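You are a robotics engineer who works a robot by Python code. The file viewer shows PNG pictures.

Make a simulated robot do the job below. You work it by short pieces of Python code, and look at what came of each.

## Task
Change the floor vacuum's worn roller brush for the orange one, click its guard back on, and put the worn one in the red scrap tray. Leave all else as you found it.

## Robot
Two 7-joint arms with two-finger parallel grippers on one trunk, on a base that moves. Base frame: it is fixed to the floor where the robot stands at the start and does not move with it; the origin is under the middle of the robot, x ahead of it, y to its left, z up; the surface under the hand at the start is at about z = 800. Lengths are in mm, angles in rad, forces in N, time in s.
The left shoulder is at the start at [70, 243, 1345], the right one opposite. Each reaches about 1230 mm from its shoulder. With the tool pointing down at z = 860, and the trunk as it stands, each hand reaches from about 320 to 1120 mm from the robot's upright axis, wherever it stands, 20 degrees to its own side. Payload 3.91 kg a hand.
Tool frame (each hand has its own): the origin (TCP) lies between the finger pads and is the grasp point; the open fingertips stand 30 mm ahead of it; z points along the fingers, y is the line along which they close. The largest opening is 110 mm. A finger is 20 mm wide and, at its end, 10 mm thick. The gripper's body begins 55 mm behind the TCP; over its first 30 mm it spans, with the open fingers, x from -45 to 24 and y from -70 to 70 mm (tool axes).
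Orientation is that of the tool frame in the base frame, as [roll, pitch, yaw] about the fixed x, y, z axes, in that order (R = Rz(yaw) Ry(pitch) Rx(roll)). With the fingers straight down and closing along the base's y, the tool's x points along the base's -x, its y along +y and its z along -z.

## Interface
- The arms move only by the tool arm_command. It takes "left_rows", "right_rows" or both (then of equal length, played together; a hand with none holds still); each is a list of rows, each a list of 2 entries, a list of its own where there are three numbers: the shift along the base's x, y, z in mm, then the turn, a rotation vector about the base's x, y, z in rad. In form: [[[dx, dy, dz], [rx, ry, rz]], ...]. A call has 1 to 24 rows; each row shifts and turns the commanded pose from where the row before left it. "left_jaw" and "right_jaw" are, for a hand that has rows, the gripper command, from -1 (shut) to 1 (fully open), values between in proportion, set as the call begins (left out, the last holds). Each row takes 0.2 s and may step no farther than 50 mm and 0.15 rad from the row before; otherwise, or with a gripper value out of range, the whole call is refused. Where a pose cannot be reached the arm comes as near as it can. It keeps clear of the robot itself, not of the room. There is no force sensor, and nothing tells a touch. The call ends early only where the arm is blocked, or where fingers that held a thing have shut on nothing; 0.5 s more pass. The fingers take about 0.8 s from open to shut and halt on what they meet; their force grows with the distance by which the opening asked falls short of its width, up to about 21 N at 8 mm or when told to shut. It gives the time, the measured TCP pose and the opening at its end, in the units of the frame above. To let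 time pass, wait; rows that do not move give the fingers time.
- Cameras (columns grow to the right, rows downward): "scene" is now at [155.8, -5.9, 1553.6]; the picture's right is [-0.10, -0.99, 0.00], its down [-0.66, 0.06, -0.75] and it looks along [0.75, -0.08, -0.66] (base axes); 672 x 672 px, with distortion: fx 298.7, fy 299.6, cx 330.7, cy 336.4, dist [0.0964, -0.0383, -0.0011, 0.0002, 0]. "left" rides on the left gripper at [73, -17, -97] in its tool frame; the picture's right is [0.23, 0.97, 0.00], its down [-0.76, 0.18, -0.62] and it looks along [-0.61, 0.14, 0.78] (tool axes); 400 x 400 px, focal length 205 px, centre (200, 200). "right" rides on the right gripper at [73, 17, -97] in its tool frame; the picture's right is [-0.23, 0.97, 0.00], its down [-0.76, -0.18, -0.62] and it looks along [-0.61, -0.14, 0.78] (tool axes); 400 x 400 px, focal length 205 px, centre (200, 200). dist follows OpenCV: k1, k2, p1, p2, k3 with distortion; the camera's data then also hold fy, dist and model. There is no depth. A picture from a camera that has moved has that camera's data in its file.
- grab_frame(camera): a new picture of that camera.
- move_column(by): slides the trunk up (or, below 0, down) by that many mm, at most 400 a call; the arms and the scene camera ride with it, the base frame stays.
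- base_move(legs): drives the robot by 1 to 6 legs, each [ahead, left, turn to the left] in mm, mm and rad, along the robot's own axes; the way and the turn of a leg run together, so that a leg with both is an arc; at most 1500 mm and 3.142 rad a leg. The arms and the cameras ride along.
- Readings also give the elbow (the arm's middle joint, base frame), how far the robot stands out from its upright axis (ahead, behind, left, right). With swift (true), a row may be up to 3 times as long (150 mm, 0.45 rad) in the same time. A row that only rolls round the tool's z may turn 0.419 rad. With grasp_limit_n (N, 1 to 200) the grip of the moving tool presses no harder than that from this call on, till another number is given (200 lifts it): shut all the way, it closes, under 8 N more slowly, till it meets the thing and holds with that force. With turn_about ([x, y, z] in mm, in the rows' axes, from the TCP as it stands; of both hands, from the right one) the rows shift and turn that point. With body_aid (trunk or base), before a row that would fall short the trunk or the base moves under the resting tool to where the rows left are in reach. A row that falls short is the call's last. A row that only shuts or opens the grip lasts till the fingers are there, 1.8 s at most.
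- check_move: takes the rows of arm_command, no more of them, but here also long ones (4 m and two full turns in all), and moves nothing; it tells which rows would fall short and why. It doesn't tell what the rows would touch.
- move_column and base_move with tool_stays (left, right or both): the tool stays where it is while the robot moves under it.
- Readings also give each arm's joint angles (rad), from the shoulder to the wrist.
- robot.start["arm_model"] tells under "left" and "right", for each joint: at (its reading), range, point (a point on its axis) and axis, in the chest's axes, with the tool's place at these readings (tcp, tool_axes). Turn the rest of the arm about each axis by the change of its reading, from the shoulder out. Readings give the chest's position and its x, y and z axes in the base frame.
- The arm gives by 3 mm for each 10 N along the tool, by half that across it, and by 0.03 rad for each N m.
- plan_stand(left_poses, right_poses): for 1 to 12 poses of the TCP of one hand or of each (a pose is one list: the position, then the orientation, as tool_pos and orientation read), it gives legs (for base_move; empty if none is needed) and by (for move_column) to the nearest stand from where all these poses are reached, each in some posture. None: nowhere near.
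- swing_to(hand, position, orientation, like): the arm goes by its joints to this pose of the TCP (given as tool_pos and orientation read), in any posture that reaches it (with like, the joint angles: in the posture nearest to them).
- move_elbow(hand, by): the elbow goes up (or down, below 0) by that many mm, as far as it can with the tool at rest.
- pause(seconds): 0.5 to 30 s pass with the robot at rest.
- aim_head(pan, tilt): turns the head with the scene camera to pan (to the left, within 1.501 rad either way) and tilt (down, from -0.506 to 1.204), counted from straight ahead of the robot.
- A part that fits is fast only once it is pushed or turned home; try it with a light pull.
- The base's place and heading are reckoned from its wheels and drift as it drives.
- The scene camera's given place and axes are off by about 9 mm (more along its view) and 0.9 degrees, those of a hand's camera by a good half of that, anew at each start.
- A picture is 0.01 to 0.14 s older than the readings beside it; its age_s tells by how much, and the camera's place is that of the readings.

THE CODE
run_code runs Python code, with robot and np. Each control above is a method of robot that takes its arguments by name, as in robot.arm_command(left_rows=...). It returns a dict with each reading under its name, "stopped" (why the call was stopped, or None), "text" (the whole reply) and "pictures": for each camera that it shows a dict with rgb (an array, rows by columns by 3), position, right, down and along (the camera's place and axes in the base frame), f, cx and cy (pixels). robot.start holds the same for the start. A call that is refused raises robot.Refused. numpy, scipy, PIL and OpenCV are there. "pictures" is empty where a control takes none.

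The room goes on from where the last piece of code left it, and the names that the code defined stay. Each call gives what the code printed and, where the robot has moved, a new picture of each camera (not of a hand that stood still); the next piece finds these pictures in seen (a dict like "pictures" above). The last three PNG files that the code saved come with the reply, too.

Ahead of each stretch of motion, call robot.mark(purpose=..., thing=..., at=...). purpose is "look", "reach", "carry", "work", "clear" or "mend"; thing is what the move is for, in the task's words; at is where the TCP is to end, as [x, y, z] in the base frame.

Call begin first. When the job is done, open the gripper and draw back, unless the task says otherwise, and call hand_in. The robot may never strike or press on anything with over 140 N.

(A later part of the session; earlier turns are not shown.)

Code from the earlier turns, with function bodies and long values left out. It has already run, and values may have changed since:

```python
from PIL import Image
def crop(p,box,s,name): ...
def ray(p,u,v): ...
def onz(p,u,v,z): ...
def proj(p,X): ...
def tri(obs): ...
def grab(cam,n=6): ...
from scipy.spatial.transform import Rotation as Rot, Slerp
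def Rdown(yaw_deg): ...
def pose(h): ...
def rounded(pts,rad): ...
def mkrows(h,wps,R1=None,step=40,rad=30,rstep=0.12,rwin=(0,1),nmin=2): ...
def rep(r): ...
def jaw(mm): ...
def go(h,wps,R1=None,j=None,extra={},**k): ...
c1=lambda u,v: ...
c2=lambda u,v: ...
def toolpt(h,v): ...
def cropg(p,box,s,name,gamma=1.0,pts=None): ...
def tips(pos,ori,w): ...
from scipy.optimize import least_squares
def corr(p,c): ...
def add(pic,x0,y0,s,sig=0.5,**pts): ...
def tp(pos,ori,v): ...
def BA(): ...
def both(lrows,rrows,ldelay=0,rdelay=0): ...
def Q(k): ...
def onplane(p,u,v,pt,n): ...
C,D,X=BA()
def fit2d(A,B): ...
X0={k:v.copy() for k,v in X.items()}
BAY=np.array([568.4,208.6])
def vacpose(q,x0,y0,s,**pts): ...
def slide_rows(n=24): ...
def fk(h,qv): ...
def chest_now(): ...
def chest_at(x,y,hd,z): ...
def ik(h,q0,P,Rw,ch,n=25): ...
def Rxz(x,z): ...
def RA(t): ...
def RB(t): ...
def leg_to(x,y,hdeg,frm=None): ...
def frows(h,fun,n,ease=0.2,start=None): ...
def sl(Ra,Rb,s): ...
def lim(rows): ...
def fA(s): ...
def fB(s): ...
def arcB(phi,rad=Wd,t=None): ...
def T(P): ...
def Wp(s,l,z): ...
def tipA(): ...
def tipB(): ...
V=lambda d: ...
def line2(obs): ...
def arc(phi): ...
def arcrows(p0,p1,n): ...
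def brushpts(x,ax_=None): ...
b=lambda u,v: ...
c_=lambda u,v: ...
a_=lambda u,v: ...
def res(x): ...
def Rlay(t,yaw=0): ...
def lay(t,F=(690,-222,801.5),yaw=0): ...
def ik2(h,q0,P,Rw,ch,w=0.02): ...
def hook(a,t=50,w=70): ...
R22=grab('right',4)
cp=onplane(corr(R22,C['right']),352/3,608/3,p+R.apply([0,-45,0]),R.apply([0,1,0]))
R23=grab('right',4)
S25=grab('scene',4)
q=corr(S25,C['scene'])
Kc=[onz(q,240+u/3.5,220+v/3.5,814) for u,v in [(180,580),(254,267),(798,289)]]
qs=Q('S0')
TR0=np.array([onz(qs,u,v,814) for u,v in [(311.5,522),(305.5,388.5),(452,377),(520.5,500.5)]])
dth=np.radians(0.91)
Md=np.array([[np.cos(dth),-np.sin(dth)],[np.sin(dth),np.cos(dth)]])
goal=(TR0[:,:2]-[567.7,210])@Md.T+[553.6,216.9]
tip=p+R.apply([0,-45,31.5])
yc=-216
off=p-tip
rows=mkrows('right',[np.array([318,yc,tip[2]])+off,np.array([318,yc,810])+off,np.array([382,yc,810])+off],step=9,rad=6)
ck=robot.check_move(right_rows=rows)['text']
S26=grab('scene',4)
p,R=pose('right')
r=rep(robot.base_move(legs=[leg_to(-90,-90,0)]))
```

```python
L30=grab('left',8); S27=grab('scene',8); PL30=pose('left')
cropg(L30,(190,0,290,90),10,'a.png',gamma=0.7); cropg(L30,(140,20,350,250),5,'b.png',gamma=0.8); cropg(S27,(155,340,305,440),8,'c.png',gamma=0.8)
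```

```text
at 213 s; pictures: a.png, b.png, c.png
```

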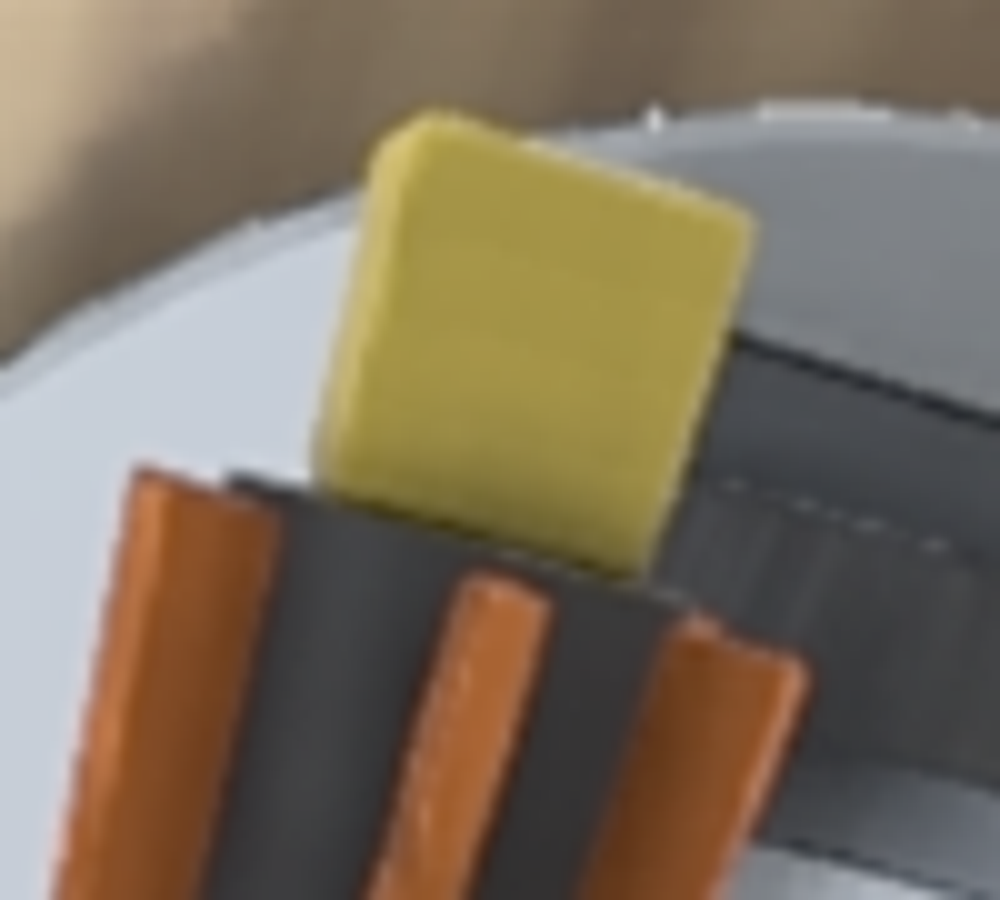

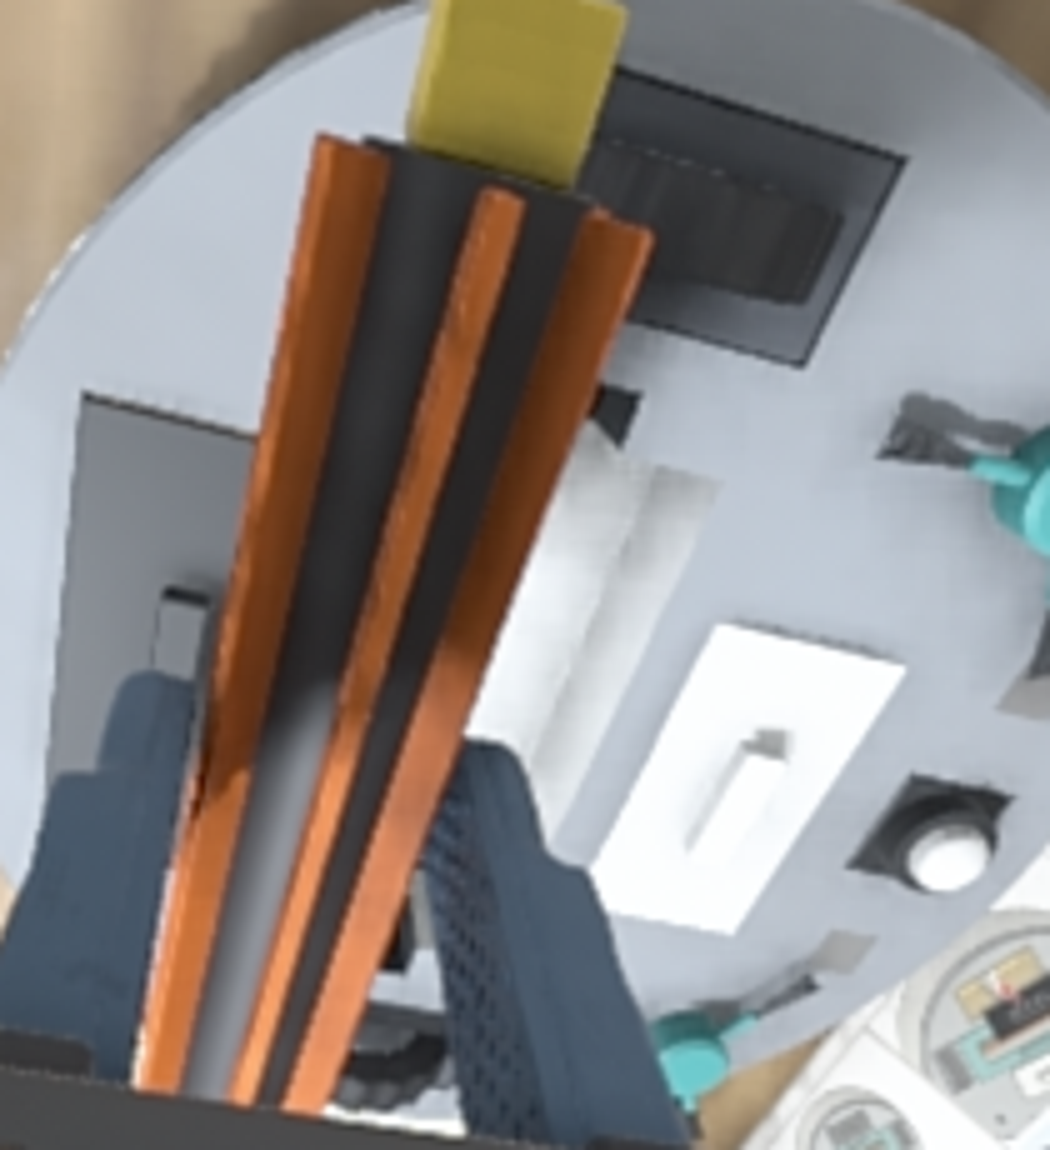

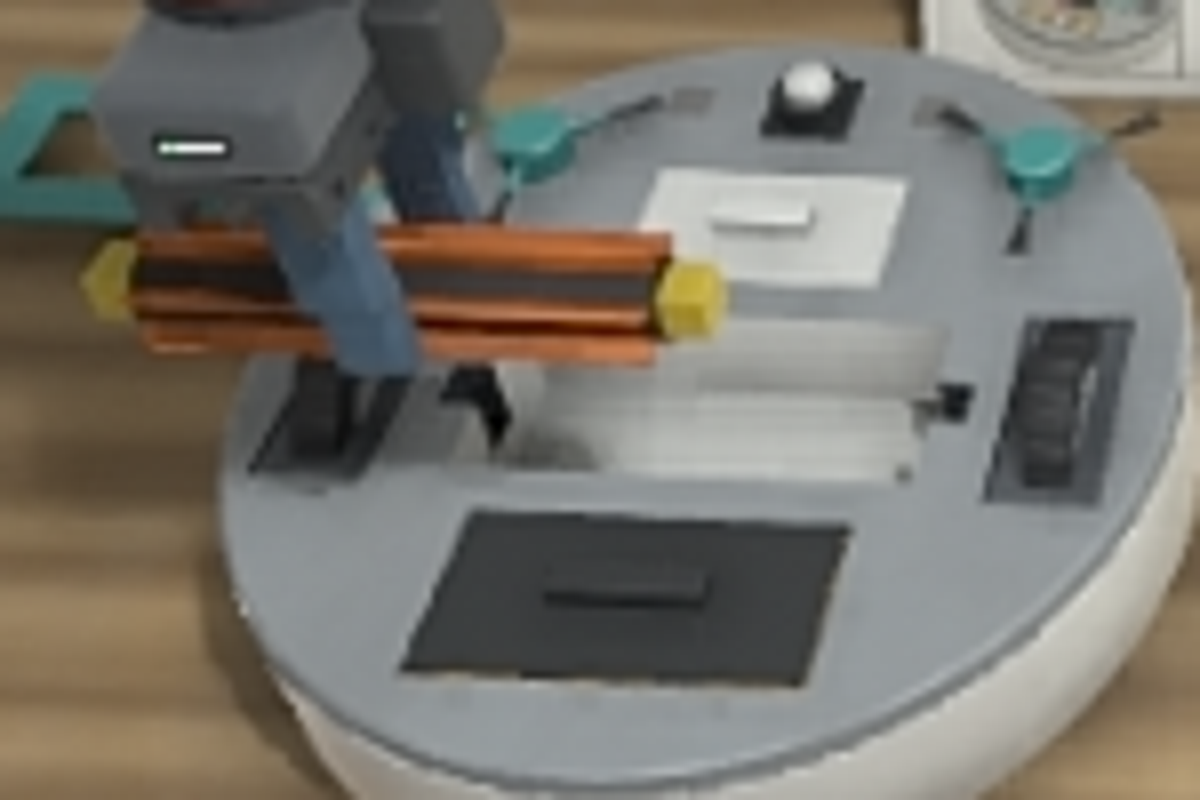

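```python
q=corr(L30,C['left']); p,R=PL30
thv,Mv,tv=vacpose(q,140,20,5,dk3=(80,397),wl_fo=(910,156),wl_fi=(805,369),sl_f=(643,391),b_fl=(722,481),wh1=(715,622),wh4=(907,667),wh3=(732,936),sr_f=(405,975))
qs=corr(S27,C['scene']); vacpose(qs,155,340,8,dk1=(473,510),dk2=(853,525),dk4=(805,686),dk3=(398,671),wh2=(877,289),wh3=(908,179),wh4=(661,167),wr_fo=(1135,320),wr_no=(1098,506),wr_ni=(983,501),wl_no=(247,472))
def Pb(x,l,r,t):
    t=np.radians(t+x[3]); v=np.array([l,r*np.sin(t),-r*np.cos(t)]); return x[:3]+Rot.from_euler('yz',np.radians(x[4:6])).apply(v)
a_=lambda u,v:(190+u/10,v/10); b_=lambda u,v:(140+u/5,20+v/5)
def res(x):
    r=[]
    for (l,rad,t),uv in [((87.3,11,-45),a_(425,100)),((87.3,11,45),a_(762,215)),((87.3,11,-135),a_(368,150)),((72.6,18.5,-60),a_(148,468)),((72.6,18.5,0),a_(510,578)),((72.6,18.5,60),a_(803,662))]:
        r+=list(proj(q,p+R.apply(Pb(x,l,rad,t)))[0]-uv)
    for t,uv in [(-60,b_(143,1080)),(0,b_(245,1095)),(60,b_(322,1105))]:
        A_,B_=proj(q,[p+R.apply(Pb(x,l,18.5,t)) for l in(70,-70)]); n=np.array([-(B_-A_)[1],(B_-A_)[0]]); r.append(n@(uv-A_)/np.linalg.norm(n))
    d=proj(qs,[p+R.apply(Pb(x,l,18.5,0)) for l in(72.6,-72.6)]); r+=list(2*((d[1]-d[0])-np.array([670-137,236-228])/8))
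    return np.r_[r,(x[2]-27)/1.5,x[4]/0.7]
s=least_squares(res,[1,0,27,2.6,0,0]); BH=s.x; print(BH.round(2).tolist(),s.fun)
def target(thv,Mv,tv,z):
    c=np.r_[Mv@BAY+tv,z]; Rb=Rdown(-90+1.8+np.degrees(thv))
    Rin=Rot.from_euler('yz',np.radians(BH[4:6]))*Rot.from_euler('x',np.radians(BH[3])); Rt=Rb*Rin.inv(); return c-Rt.apply(BH[:3]),Rt
pt,Rt=target(thv,Mv,tv,925); print(pt,Rt.as_euler('xyz').round(3).tolist(), Rt.apply(Pb(BH,0,10,0)-Pb(BH,0,0,0)))
robot.mark(purpose='carry',thing='orange roller brush',at=target(thv,Mv,tv,851)[0].tolist())
r=go('left',[pt+[0,0,25],pt],Rt,step=20,rad=20); print(r['left_joint angles'])
L31=grab('left',8); PL31=pose('left'); cropg(L31,(30,0,370,250),3.5,'a.png',gamma=0.8)
```

```text
turn 0.62 bay [554.9 217.8] err [0.7 0.7 0.4 0.7 0.3 0.6 0.6 0.8 0.8]
turn 0.42 bay [555.4 216.1] err [0.7 0.7 0.9 0.8 1.8 0.9 1.7 1.3 0.4 0.7 0.5]
[1.58, 0.82, 25.38, 0.14, 0.18, -0.27] [-0.9  0.7 -0.6 -0.3  1.  -1.2  0.1  0.6  0.1  0.4 -0.6 -0.7  0.2  0.2
  1.1 -4.   1.4 -1.1  0.3]
[554.1 216.2 950.4] [3.139, 0.003, 1.608] [ 0. -0. 10.]
t 214.8 stopped None
  left [554.2, 215.8, 948.7] [3.14, 0.002, 1.612] 36.8
  right [535.9, -256.5, 1129.7] [3.136, -0.001, 1.579] 89.8
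[0.843, 1.018, -1.011, 2.087, -1.93, 1.665, 2.555]
at 215 s; pictures: scene, left, a.png
```

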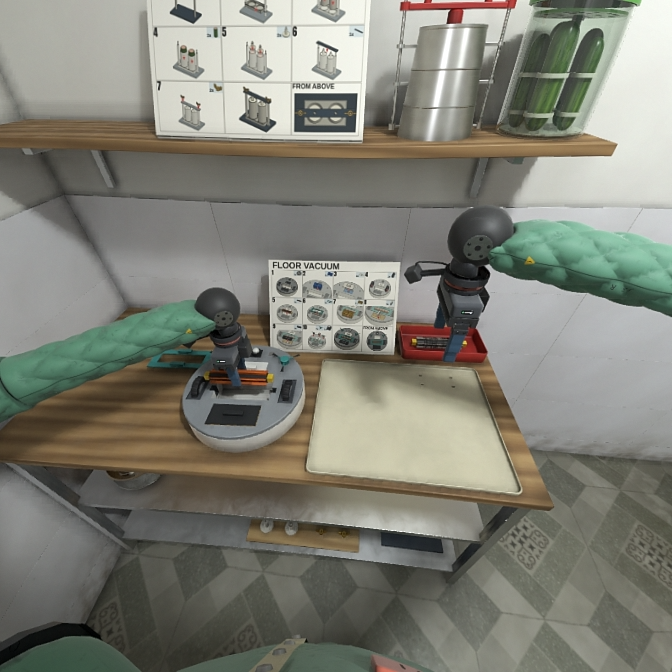

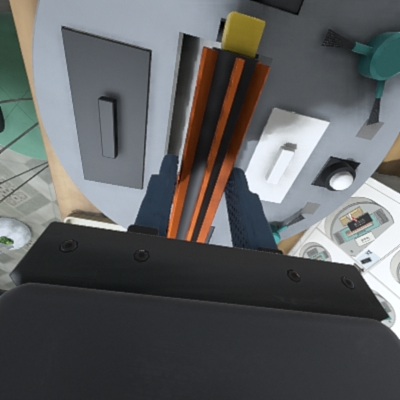

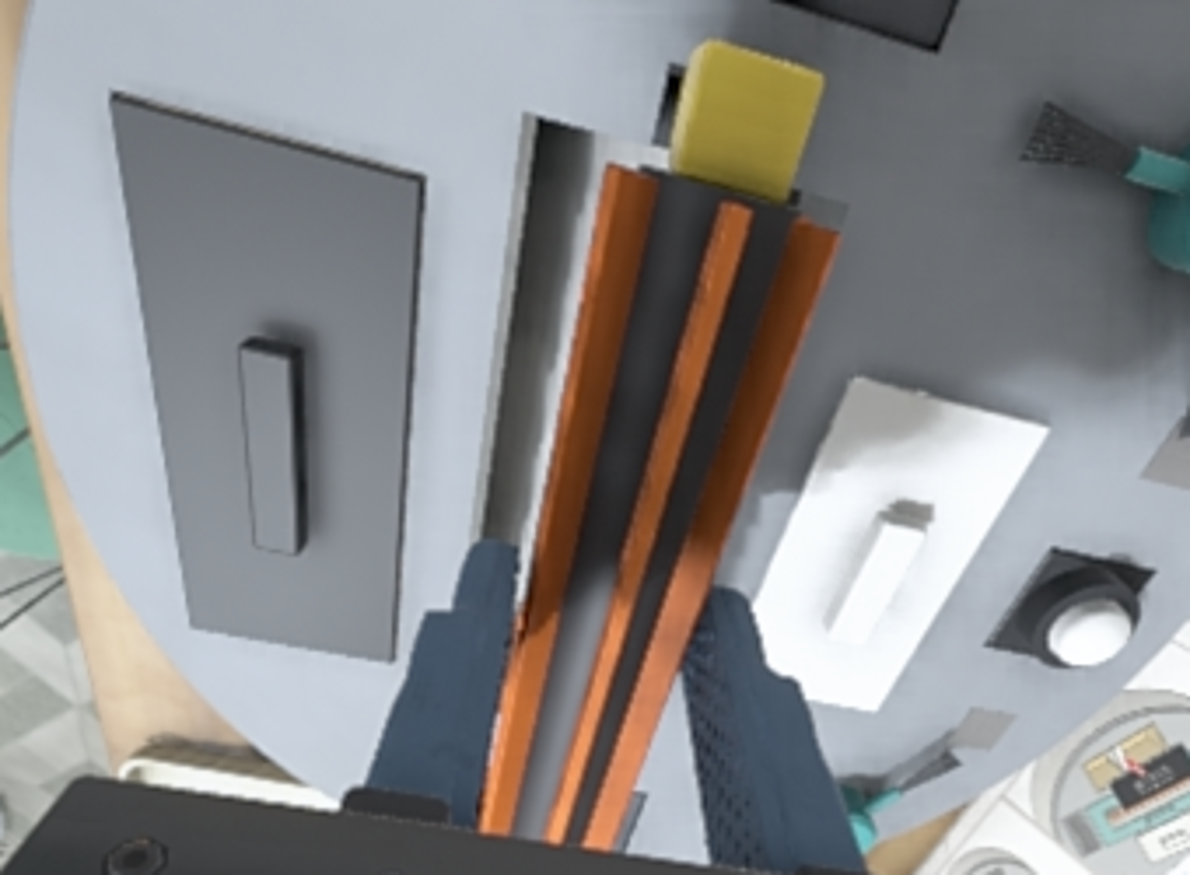

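```python
thv,Mv,tv=vacpose(corr(L31,C['left']),30,0,3.5,dk3=(109,94),dk1=(425,179),dk2=(393,661),dk4=(190,627),b_nl=(524,111),b_fl=(851,204),sl_n=(669,61),wl_fi=(938,53),wh1=(854,376),wh4=(1050,428),wh3=(876,712))
pt,Rt=target(thv,Mv,tv,882); print(pt,Rt.as_euler('xyz').round(3).tolist())
r=go('left',[pt],Rt,step=9)
L32=grab('left',8); PL32=pose('left'); cropg(L32,(0,0,400,250),3,'a.png',gamma=0.8); cropg(L32,(150,0,320,100),7,'b.png',gamma=0.7); S28=grab('scene',8); cropg(S28,(190,365,300,430),10,'c.png',gamma=0.8)
```

```text
turn 0.53 bay [555.1 216.7] err [0.6 0.2 0.6 0.7 0.2 0.5 0.4 0.3 1.2 0.5 0.1]
[554.3 215.2 907.4] [3.139, 0.003, 1.607]
t 216.5 stopped None
  left [555.4, 215.4, 908.8] [-3.14, 0.003, 1.603] 36.8
  right [536.0, -256.4, 1129.6] [3.136, -0.001, 1.579] 89.8
at 217 s; pictures: scene, left, a.png, b.png, c.png
```

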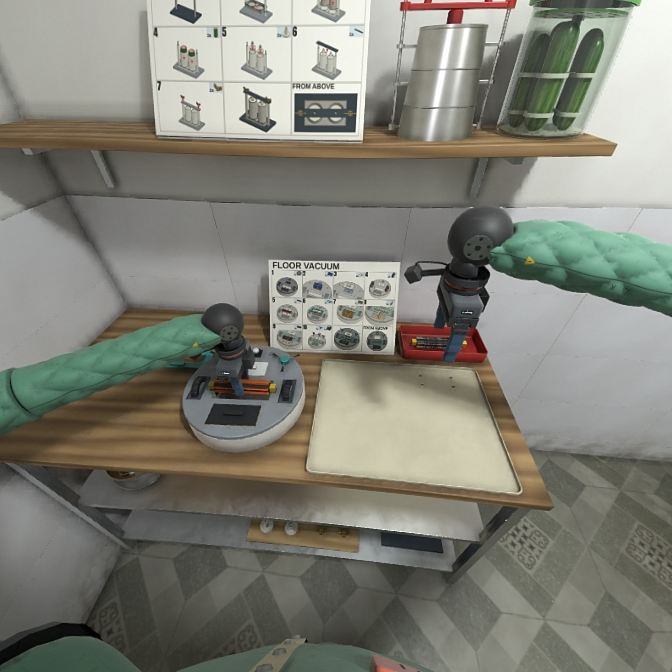

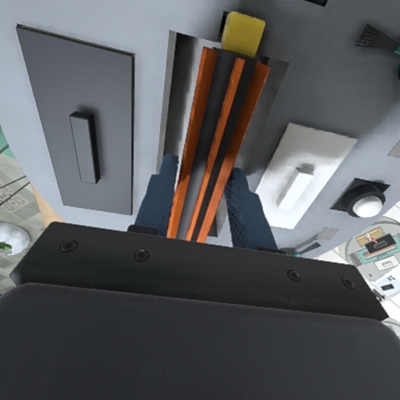

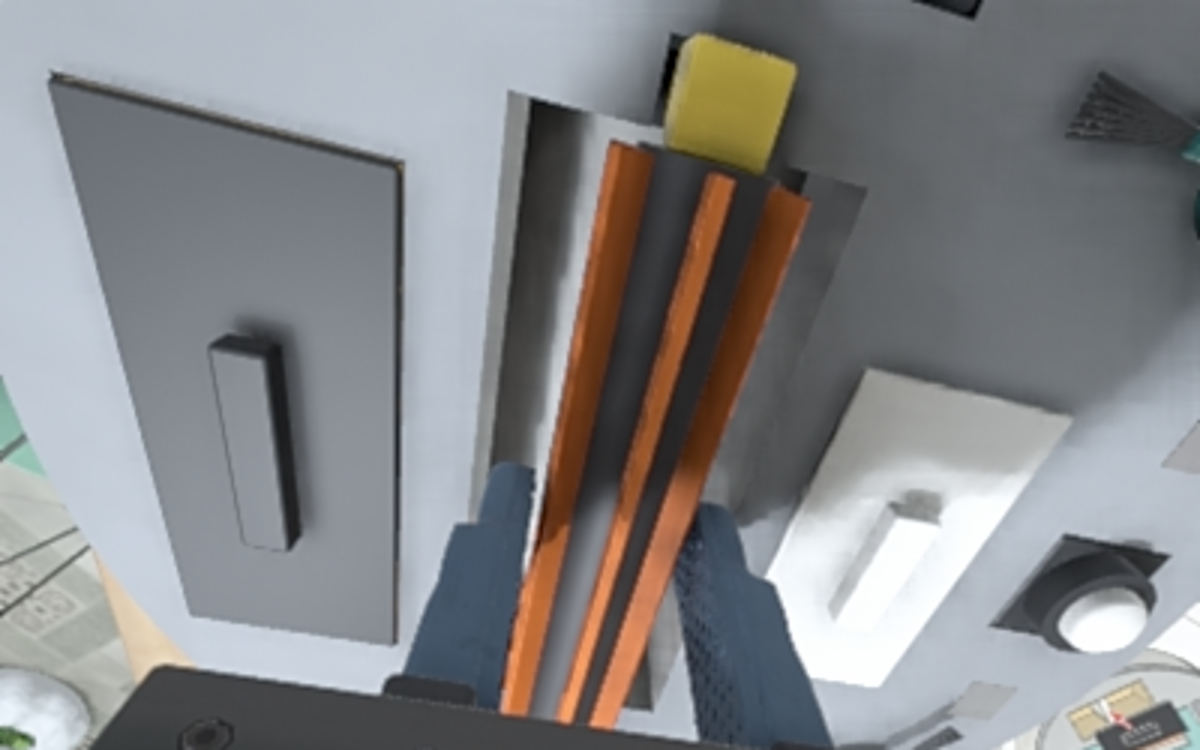

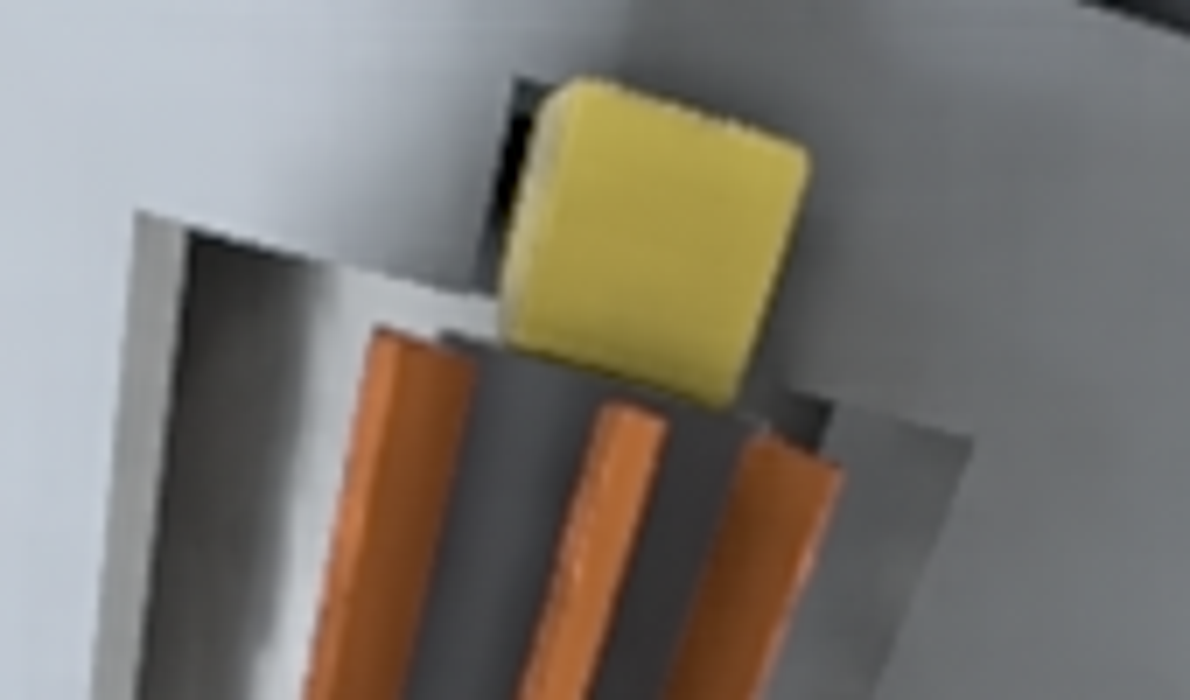

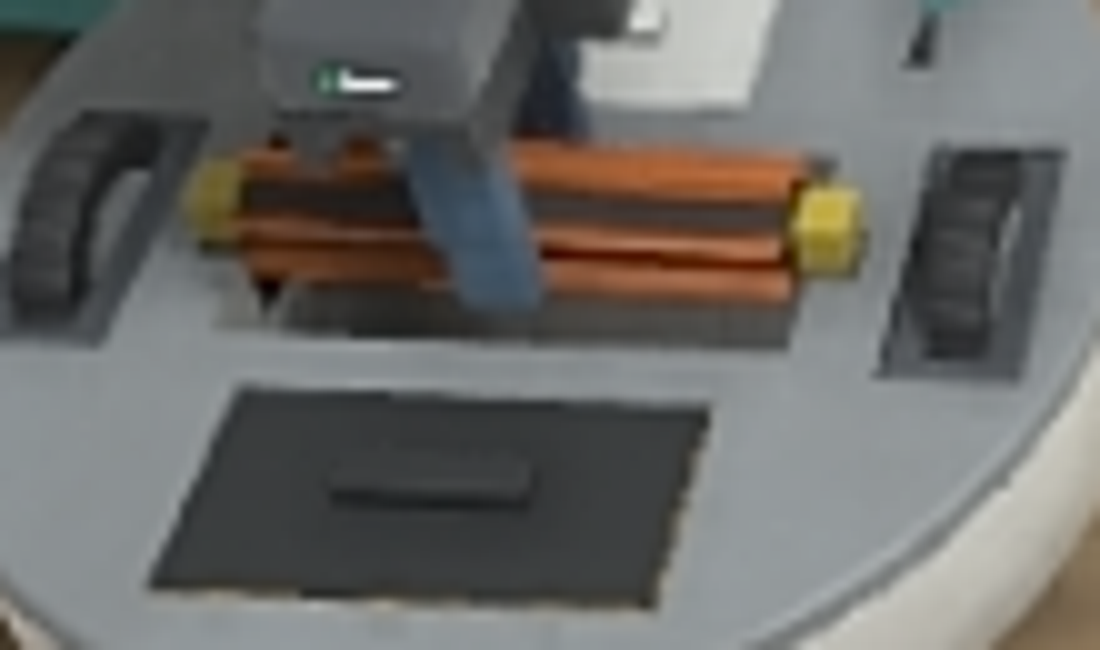

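```python
q=corr(L32,C['left']); p,R=PL32
thv,Mv,tv=vacpose(q,0,0,3,dk3=(47,79),dk1=(400,168),dk2=(396,645),dk4=(190,614),b_nl=(450+133*3/7,208*3/7),b_fl=(450+978*3/7,437*3/7),sl_n=(450+513*3/7,74*3/7),wl_fi=(976,20),wh1=(867,367),wh4=(1074,418),wh3=(878,688))
hb=np.radians(1.8)+thv; Mb=np.array([[np.cos(hb),-np.sin(hb)],[np.sin(hb),np.cos(hb)]]); cb=Mv@BAY+tv
def B(P): return np.r_[Mb.T@(np.array(P)[:2]-cb),P[2]]
print('bay pts',[B(onz(q,150+u/7,v/7,869.9)) for u,v in[(133,208),(978,437),(513,74),(476,296)]],B(onz(q,654/3,712/3,869.9)))
print('brush',[B(p+R.apply(Pb(BH,l,0,0))) for l in(87.3,-87.3)])
zt=(p+R.apply(Pb(BH,87.3,11,45)))[2]
print('block corners',[B(onz(q,150+u/7,v/7,z)) for u,v,z in[(577,70,zt),(813,150,zt),(537,105,zt-15.5)]])
print(target(thv,Mv,tv,882)[0],target(thv,Mv,tv,882)[1].as_euler('xyz').round(4).tolist())
for k in ['b_nl','b_fl','b_nr','sl_n','sl_f','sr_n','sr_f']: print(k,B(np.r_[Mv@X0[k][:2]+tv,0]))
```

```text
turn 0.64 bay [554.6 215.4] err [0.9 0.7 0.3 0.6 0.4 0.5 0.4 0.9 1.2 0.6 0.3]
bay pts [array([-34. ,  76. , 869.9]), array([ 34.5,  76.3, 869.9]), array([ -8.3,  89.1, 869.9]), array([ -7.6,  76.4, 869.9])] [ 34.1 -75.3 869.9]
brush [array([  2.1,  88.8, 883.4]), array([  1.1, -85.8, 883.4])]
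block corners [array([ -5.8,  88.2, 891.2]), array([  9.6,  87.8, 891.2]), array([ -6.6,  87.4, 875.7])]
[553.8 213.8 907.4] [3.1392, 0.0031, 1.6087]
b_nl [-33.7  75.9   0. ]
b_fl [34.1 75.9  0. ]
b_nr [-33.6 -75.6   0. ]
sl_n [-8.3 88.7  0. ]
sl_f [ 8.6 88.8  0. ]
sr_n [ -8.1 -88.8   0. ]
sr_f [  7.8 -88.6   0. ]
at 217 s; pictures: none, as the robot has not moved
```

```python
robot.mark(purpose='work',thing='orange roller brush',at=[554,214.8,877])
r=rep(robot.arm_command(left_rows=[[[-1.0,-0.5,-1.5],[0,0,0.002]],[[-0.4,-0.2,-1.5],[0,0,0.001]]]+[[[0,0,-d],[0,0,0]] for d in (2,2.5,2.5,2)]))
L33=grab('left',6); cropg(L33,(150,0,320,100),7,'b.png',gamma=0.7); S29=grab('scene',6); cropg(S29,(190,365,300,430),10,'c.png',gamma=0.8)
```

```text
t 218.1 stopped None
  left [553.6, 215.4, 897.1] [-3.139, 0.01, 1.604] 36.8
  right [536.0, -256.0, 1129.6] [3.136, -0.001, 1.579] 89.8
at 218 s; pictures: scene, left, b.png, c.png
```

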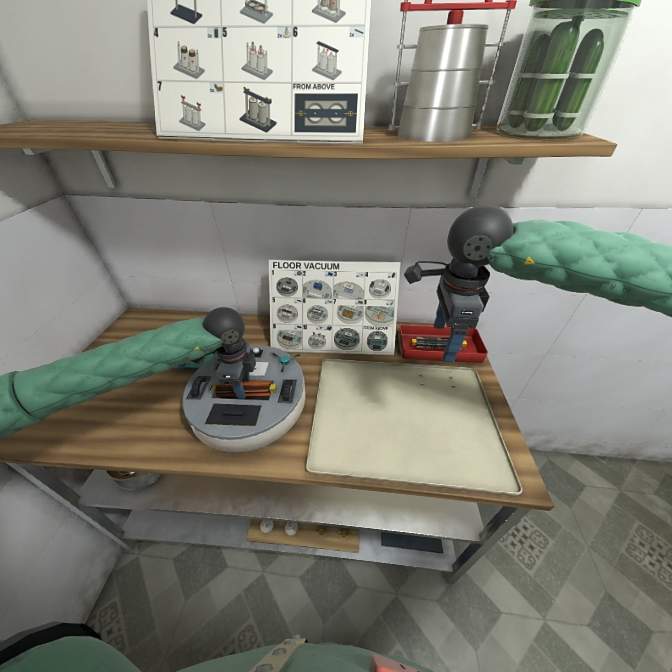

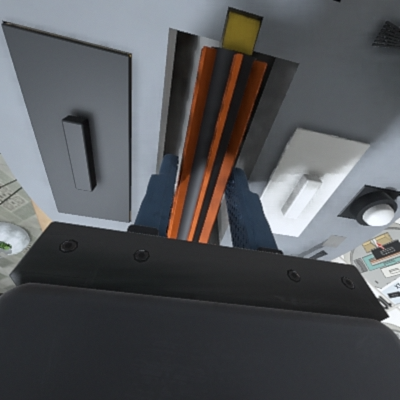

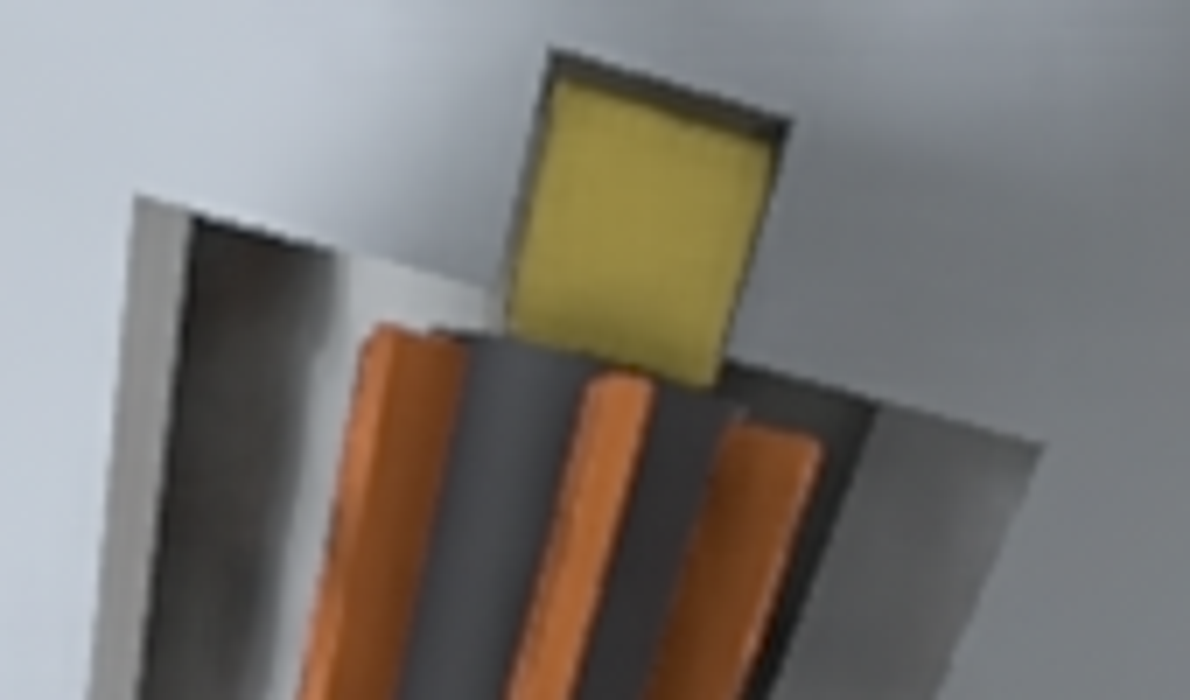

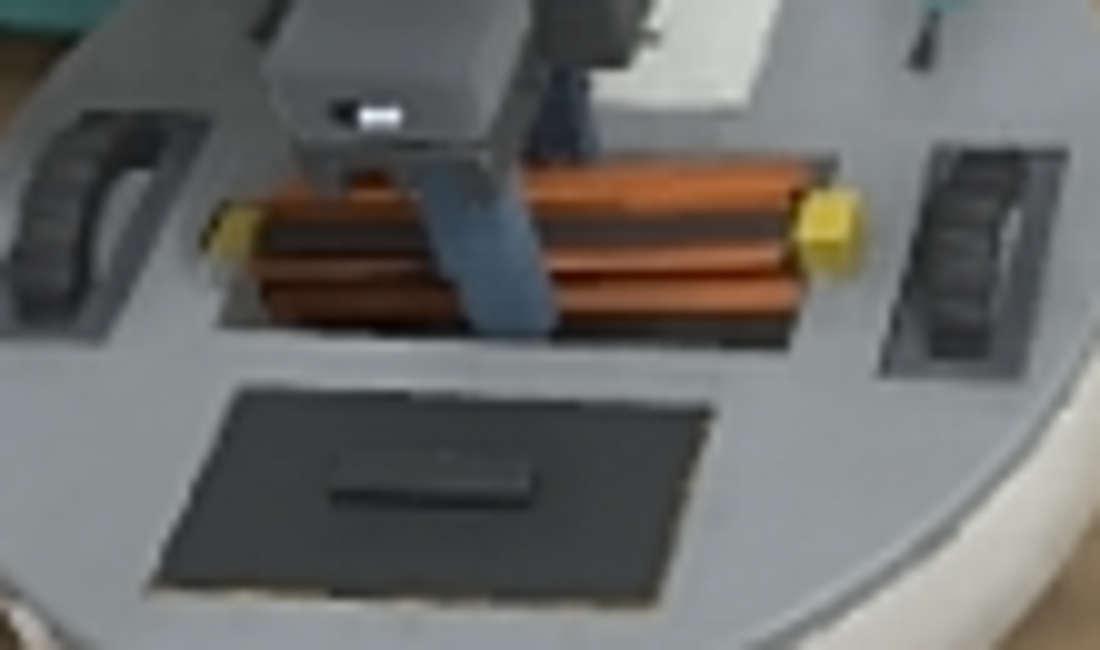

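```python
PL33=pose('left'); L33=grab('left',10); S29=grab('scene',12)
cropg(L33,(0,0,400,250),3,'a.png',gamma=0.8); cropg(L33,(155,195,235,250),14,'b.png',gamma=0.7)
ims=[cropg(S,(258,376,288,402),18,None,gamma=0.8) for S in (S27,S28,S29)]; W=Image.new('RGB',(1620,468))
for i,m in enumerate(ims): W.paste(m,(540*i,0))
W.save('c.png')
```

```text
at 218 s; pictures: a.png, b.png, c.png
```

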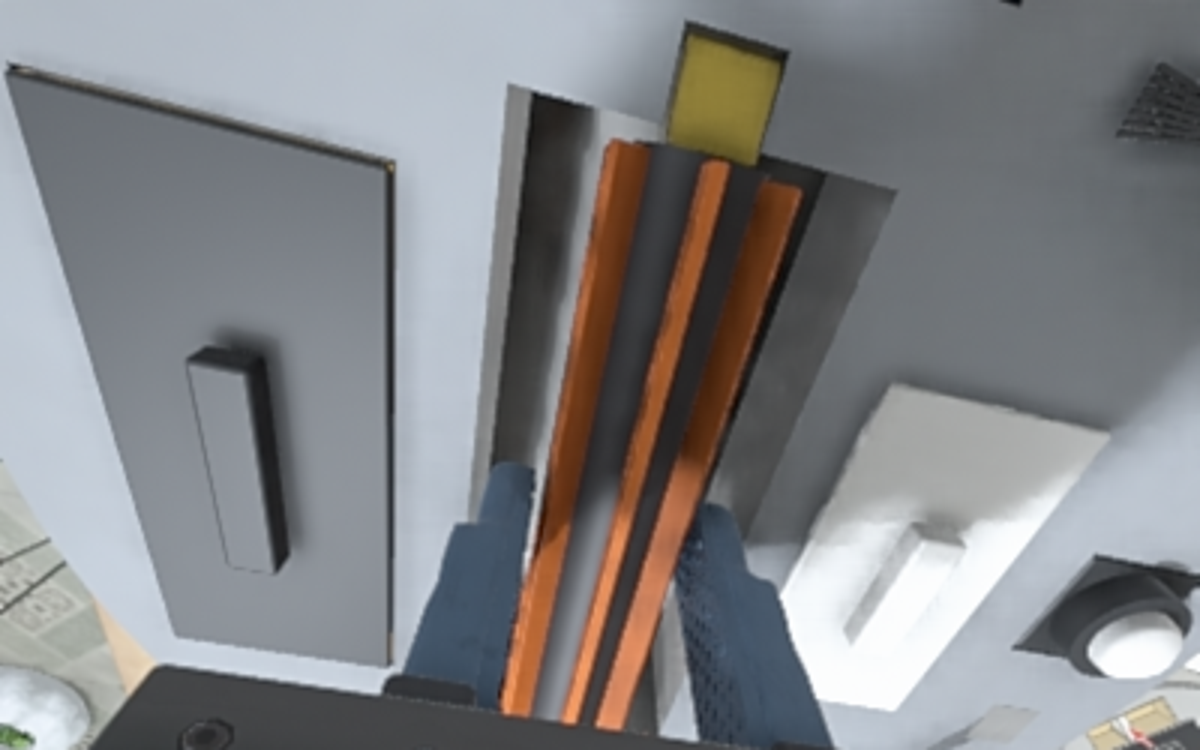

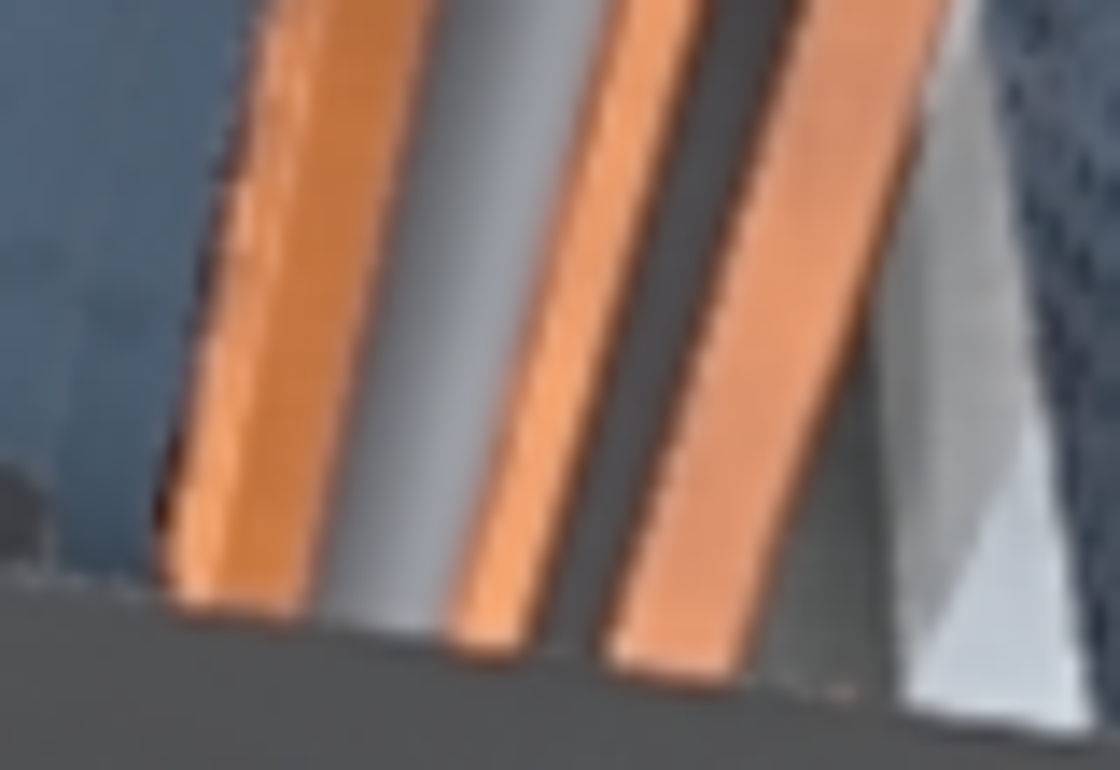

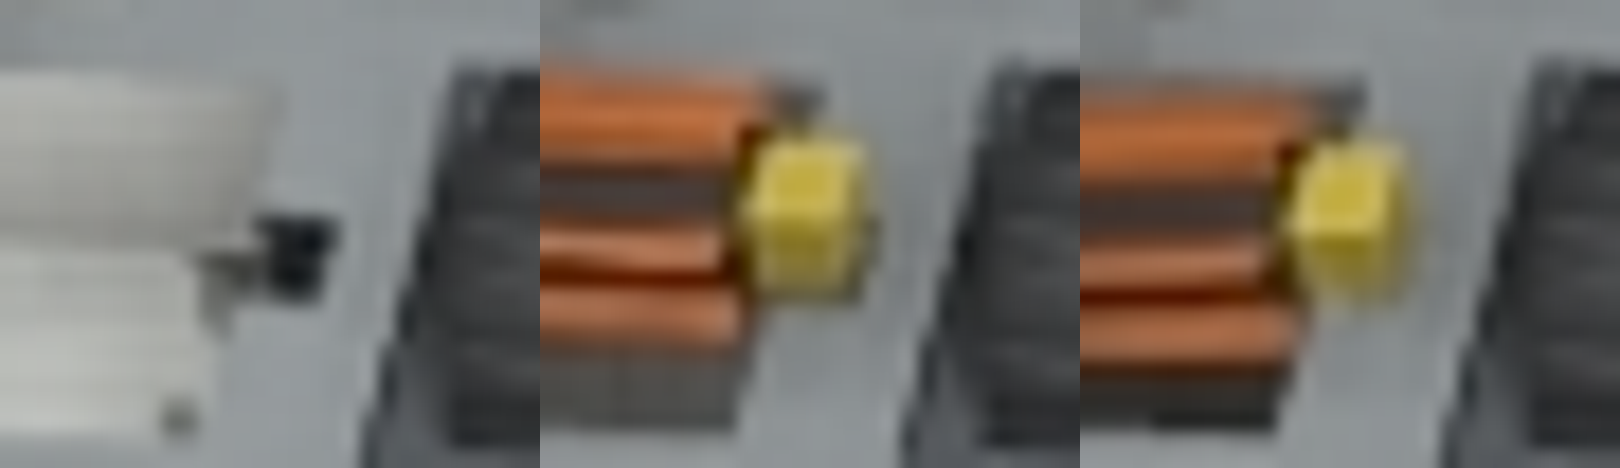

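```python
q=corr(L33,C['left']); p,R=PL33
thv,Mv,tv=vacpose(q,0,0,3,dk3=(5,73),dk1=(391,170),dk2=(391,666),dk4=(174,635),b_nl=(450+133*3/7,192*3/7),b_fl=(450+1048*3/7,446*3/7),sl_n=(450+548*3/7,43*3/7),sl_f=(450+796*3/7,121*3/7),wh1=(891,382),wh4=(1112,433),wh3=(893,713))
hb=np.radians(1.8)+thv; Mb=np.array([[np.cos(hb),-np.sin(hb)],[np.sin(hb),np.cos(hb)]]); cb=Mv@BAY+tv
print('walls',[B(onz(q,u/3,v/3,869.9)) for u,v in [(507,84),(468,520),(897,191),(740,560)]],B(onz(q,155+915/14,195+680/14,869.9)),B(onz(q,155+1025/14,195+415/14,869.9)))
a_=lambda u,v:(150+u/7,v/7); b_=lambda u,v:(155+u/14,195+v/14)
def res(x):
    r=[]
    for (l,rad,t),uv in [((87.3,11,-45),a_(560,76)),((87.3,11,45),a_(780,145)),((72.6,18.5,-60),a_(383,324)),((72.6,18.5,0),a_(626,374)),((72.6,18.5,60),a_(820,436))]:
        r+=list(proj(q,p+R.apply(Pb(x,l,rad,t)))[0]-uv)
    for t,uv in [(-60,b_(190,590)),(0,b_(495,635)),(60,b_(735,665))]:
        A_,B_=proj(q,[p+R.apply(Pb(x,l,18.5,t)) for l in(70,-70)]); n=np.array([-(B_-A_)[1],(B_-A_)[0]]); r.append(n@(uv-A_)/np.linalg.norm(n))
    return np.r_[r,(x[2]-26)/1.5,((p+R.apply(Pb(x,-80,7.7,180)))[2]-870)/1.5]
s=least_squares(res,[1,0,27,0,-5,0]); BH2=s.x; print(BH2.round(2).tolist(),s.fun)
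print('axis',[B(p+R.apply(Pb(BH2,l,0,0))) for l in(87.3,-87.3)],'right bottom corners',[B(p+R.apply(Pb(BH2,-87.3,11,t))) for t in(135,-135)])
print('worn fin ends',X0['ft_l'],X0['fin_t'],X0['fin_nr'],X0['fin_fr'])
```

```text
turn 0.67 bay [555.6 215. ] err [1.  0.7 0.4 0.7 0.3 0.6 0.6 0.5 1.1 0.6 1.1]
walls [array([-33.9,  75.9, 869.9]), array([-33.5,  -7.3, 869.9]), array([ 34.3,  76.1, 869.9]), array([ 35.3,  -4.2, 869.9])] [ 34.1 -73.6 869.9] [ 33.8 -46.8 869.9]
[-0.17, 2.5, 25.78, -0.67, -4.19, -0.59] [-0.4  0.3  0.4 -0.   0.1 -0.7  0.   0.2 -0.2  0.2  0.9 -0.3 -0.4 -0.1
  0.2]
axis [array([  0.4,  87. , 864.1]), array([  0.5, -87. , 878.6])] right bottom corners [array([  8.4, -87.6, 870.9]), array([ -7.2, -87.6, 870.7])]
worn fin ends [566.4 281.3 870.3] [569.9 138.3 872.2] [554.3 136.7 862.8] [586.5 136.  861.1]
at 218 s; pictures: none, as the robot has not moved
```

```python
r=rep(robot.arm_command(left_rows=[[[-0.3,0.15,-0.3],[0,0,-0.003]],[[-0.3,0.15,-0.3],[0,0,-0.003]],[[0,0,-1.2],[0,0,0]],[[0,0,-1.7],[0,0,0]]]))
L34=grab('left',8); S30=grab('scene',10); PL34=pose('left')
def strip(ims,name):
    W=Image.new('RGB',(sum(m.width for m in ims),ims[0].height)); x=0
    for m in ims: W.paste(m,(x,0)); x+=m.width
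    W.save(name)
strip([cropg(L,(190,0,290,80),7,None,gamma=0.7) for L in (L33,L34)],'b.png'); strip([cropg(S,(258,376,288,402),18,None,gamma=0.8) for S in (S29,S30)],'c.png'); cropg(S30,(190,365,300,430),10,'a.png',gamma=0.8)
```

```text
t 219.1 stopped None
  left [555.1, 215.3, 892.9] [-3.141, 0.008, 1.606] 36.8
  right [536.2, -256.3, 1129.5] [3.136, -0.001, 1.579] 89.8
at 219 s; pictures: scene, left, b.png, c.png, a.png
```

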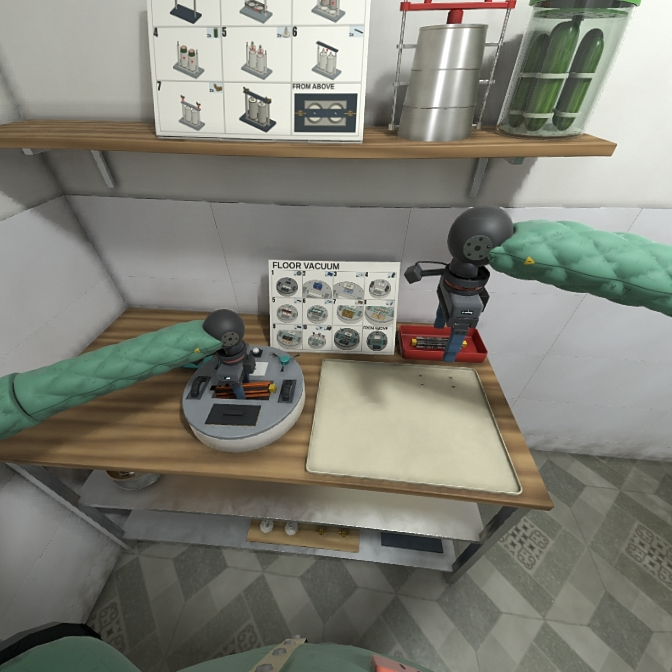

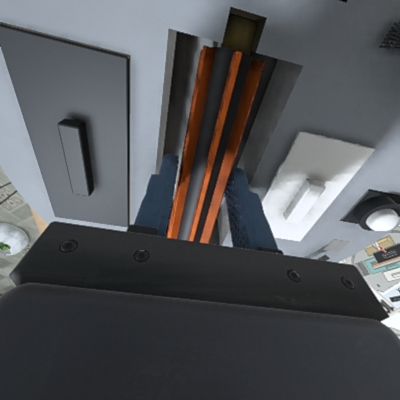

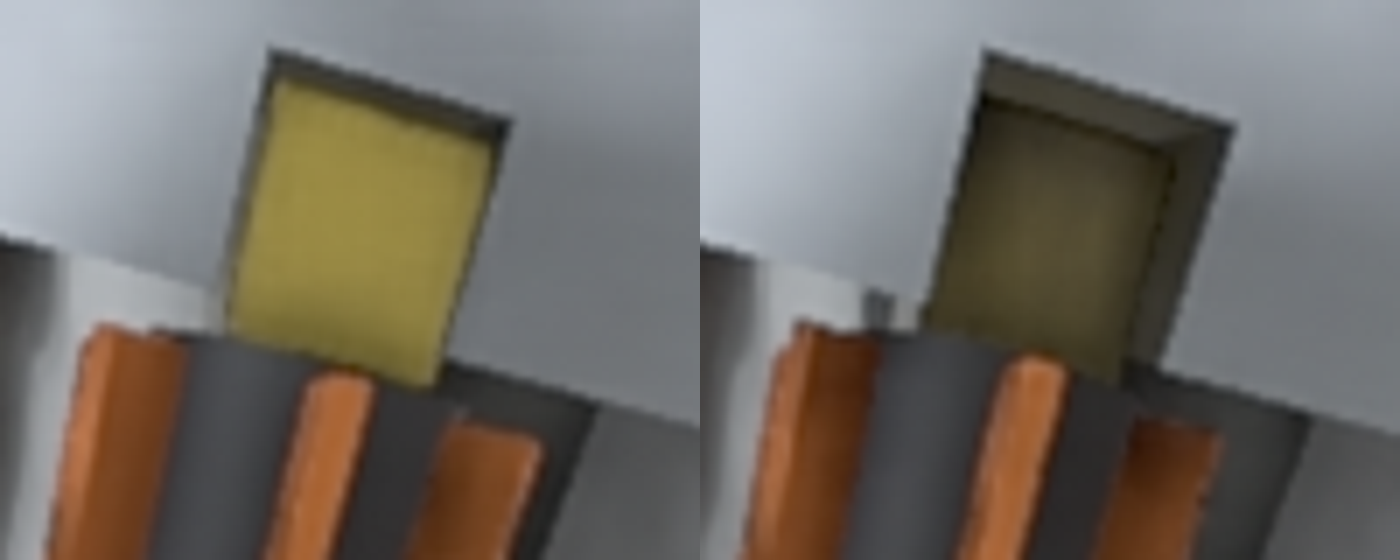

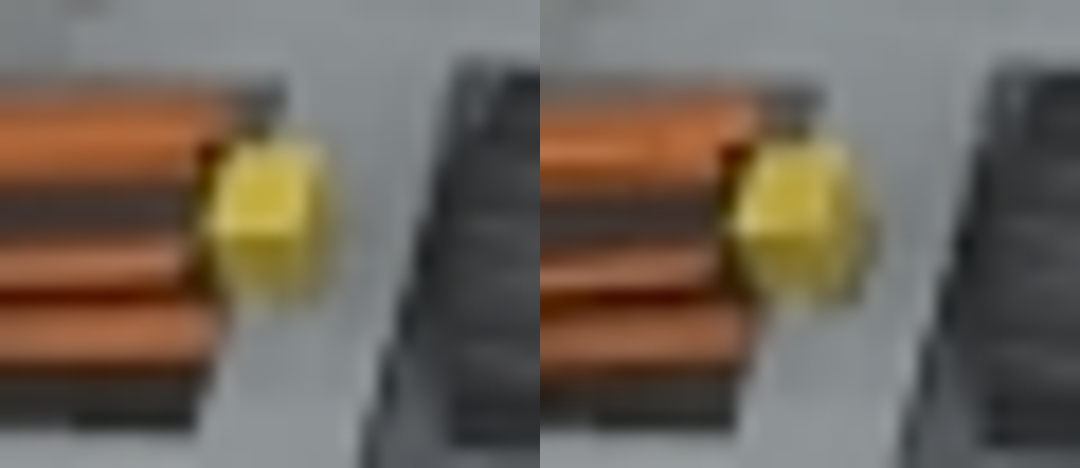

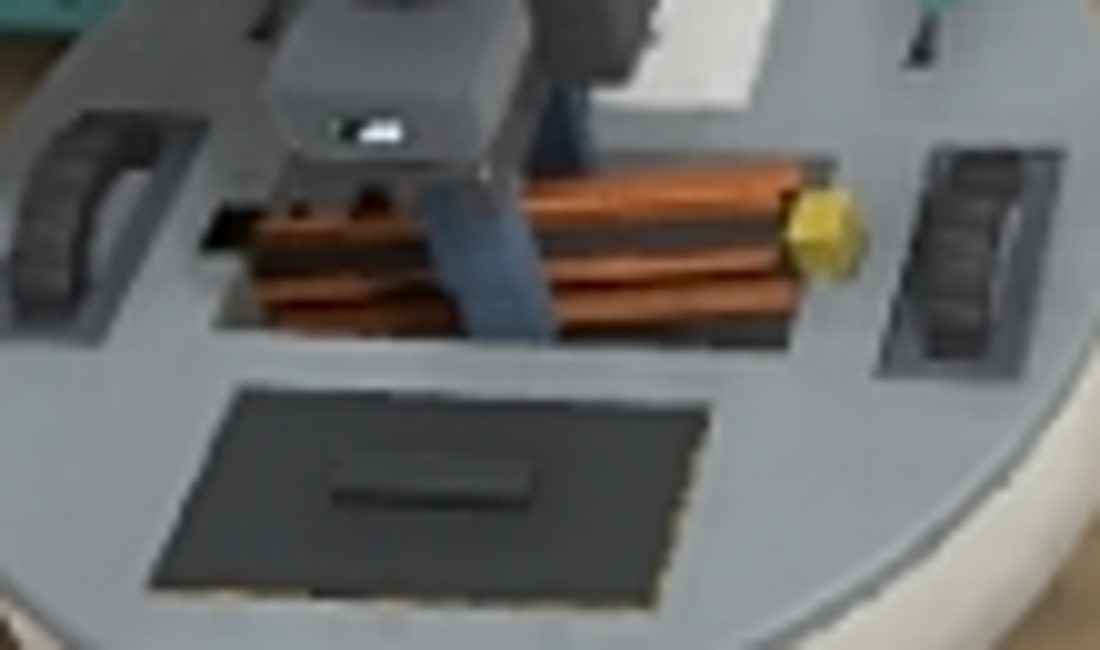

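```python
Rv=Rot.from_euler('x',np.radians(20))*Rdown(-90)
rows=mkrows('right',[[542,20,985],[542,52,937]],Rv,step=35,rad=60); ck=robot.check_move(right_rows=rows)['text']; print(ck,Rv.apply([0,0,1]))
robot.mark(purpose='look',thing='orange roller brush',at=[542,52,937])
if 'every' in ck: r=rep(robot.arm_command(right_rows=rows))
R24=grab('right',10); cropg(R24,(0,0,400,290),3,'a.png',gamma=0.8); cropg(R24,(130,75,230,175),10,'b.png',gamma=0.7)
```

```text
every row is in reach [ 0.   0.3 -0.9]
t 222.1 stopped None
  left [555.0, 215.2, 892.9] [3.14, 0.006, 1.604] 36.8
  right [541.1, 51.0, 935.2] [3.141, -0.348, 1.571] 89.8
at 222 s; pictures: scene, right, a.png, b.png
```

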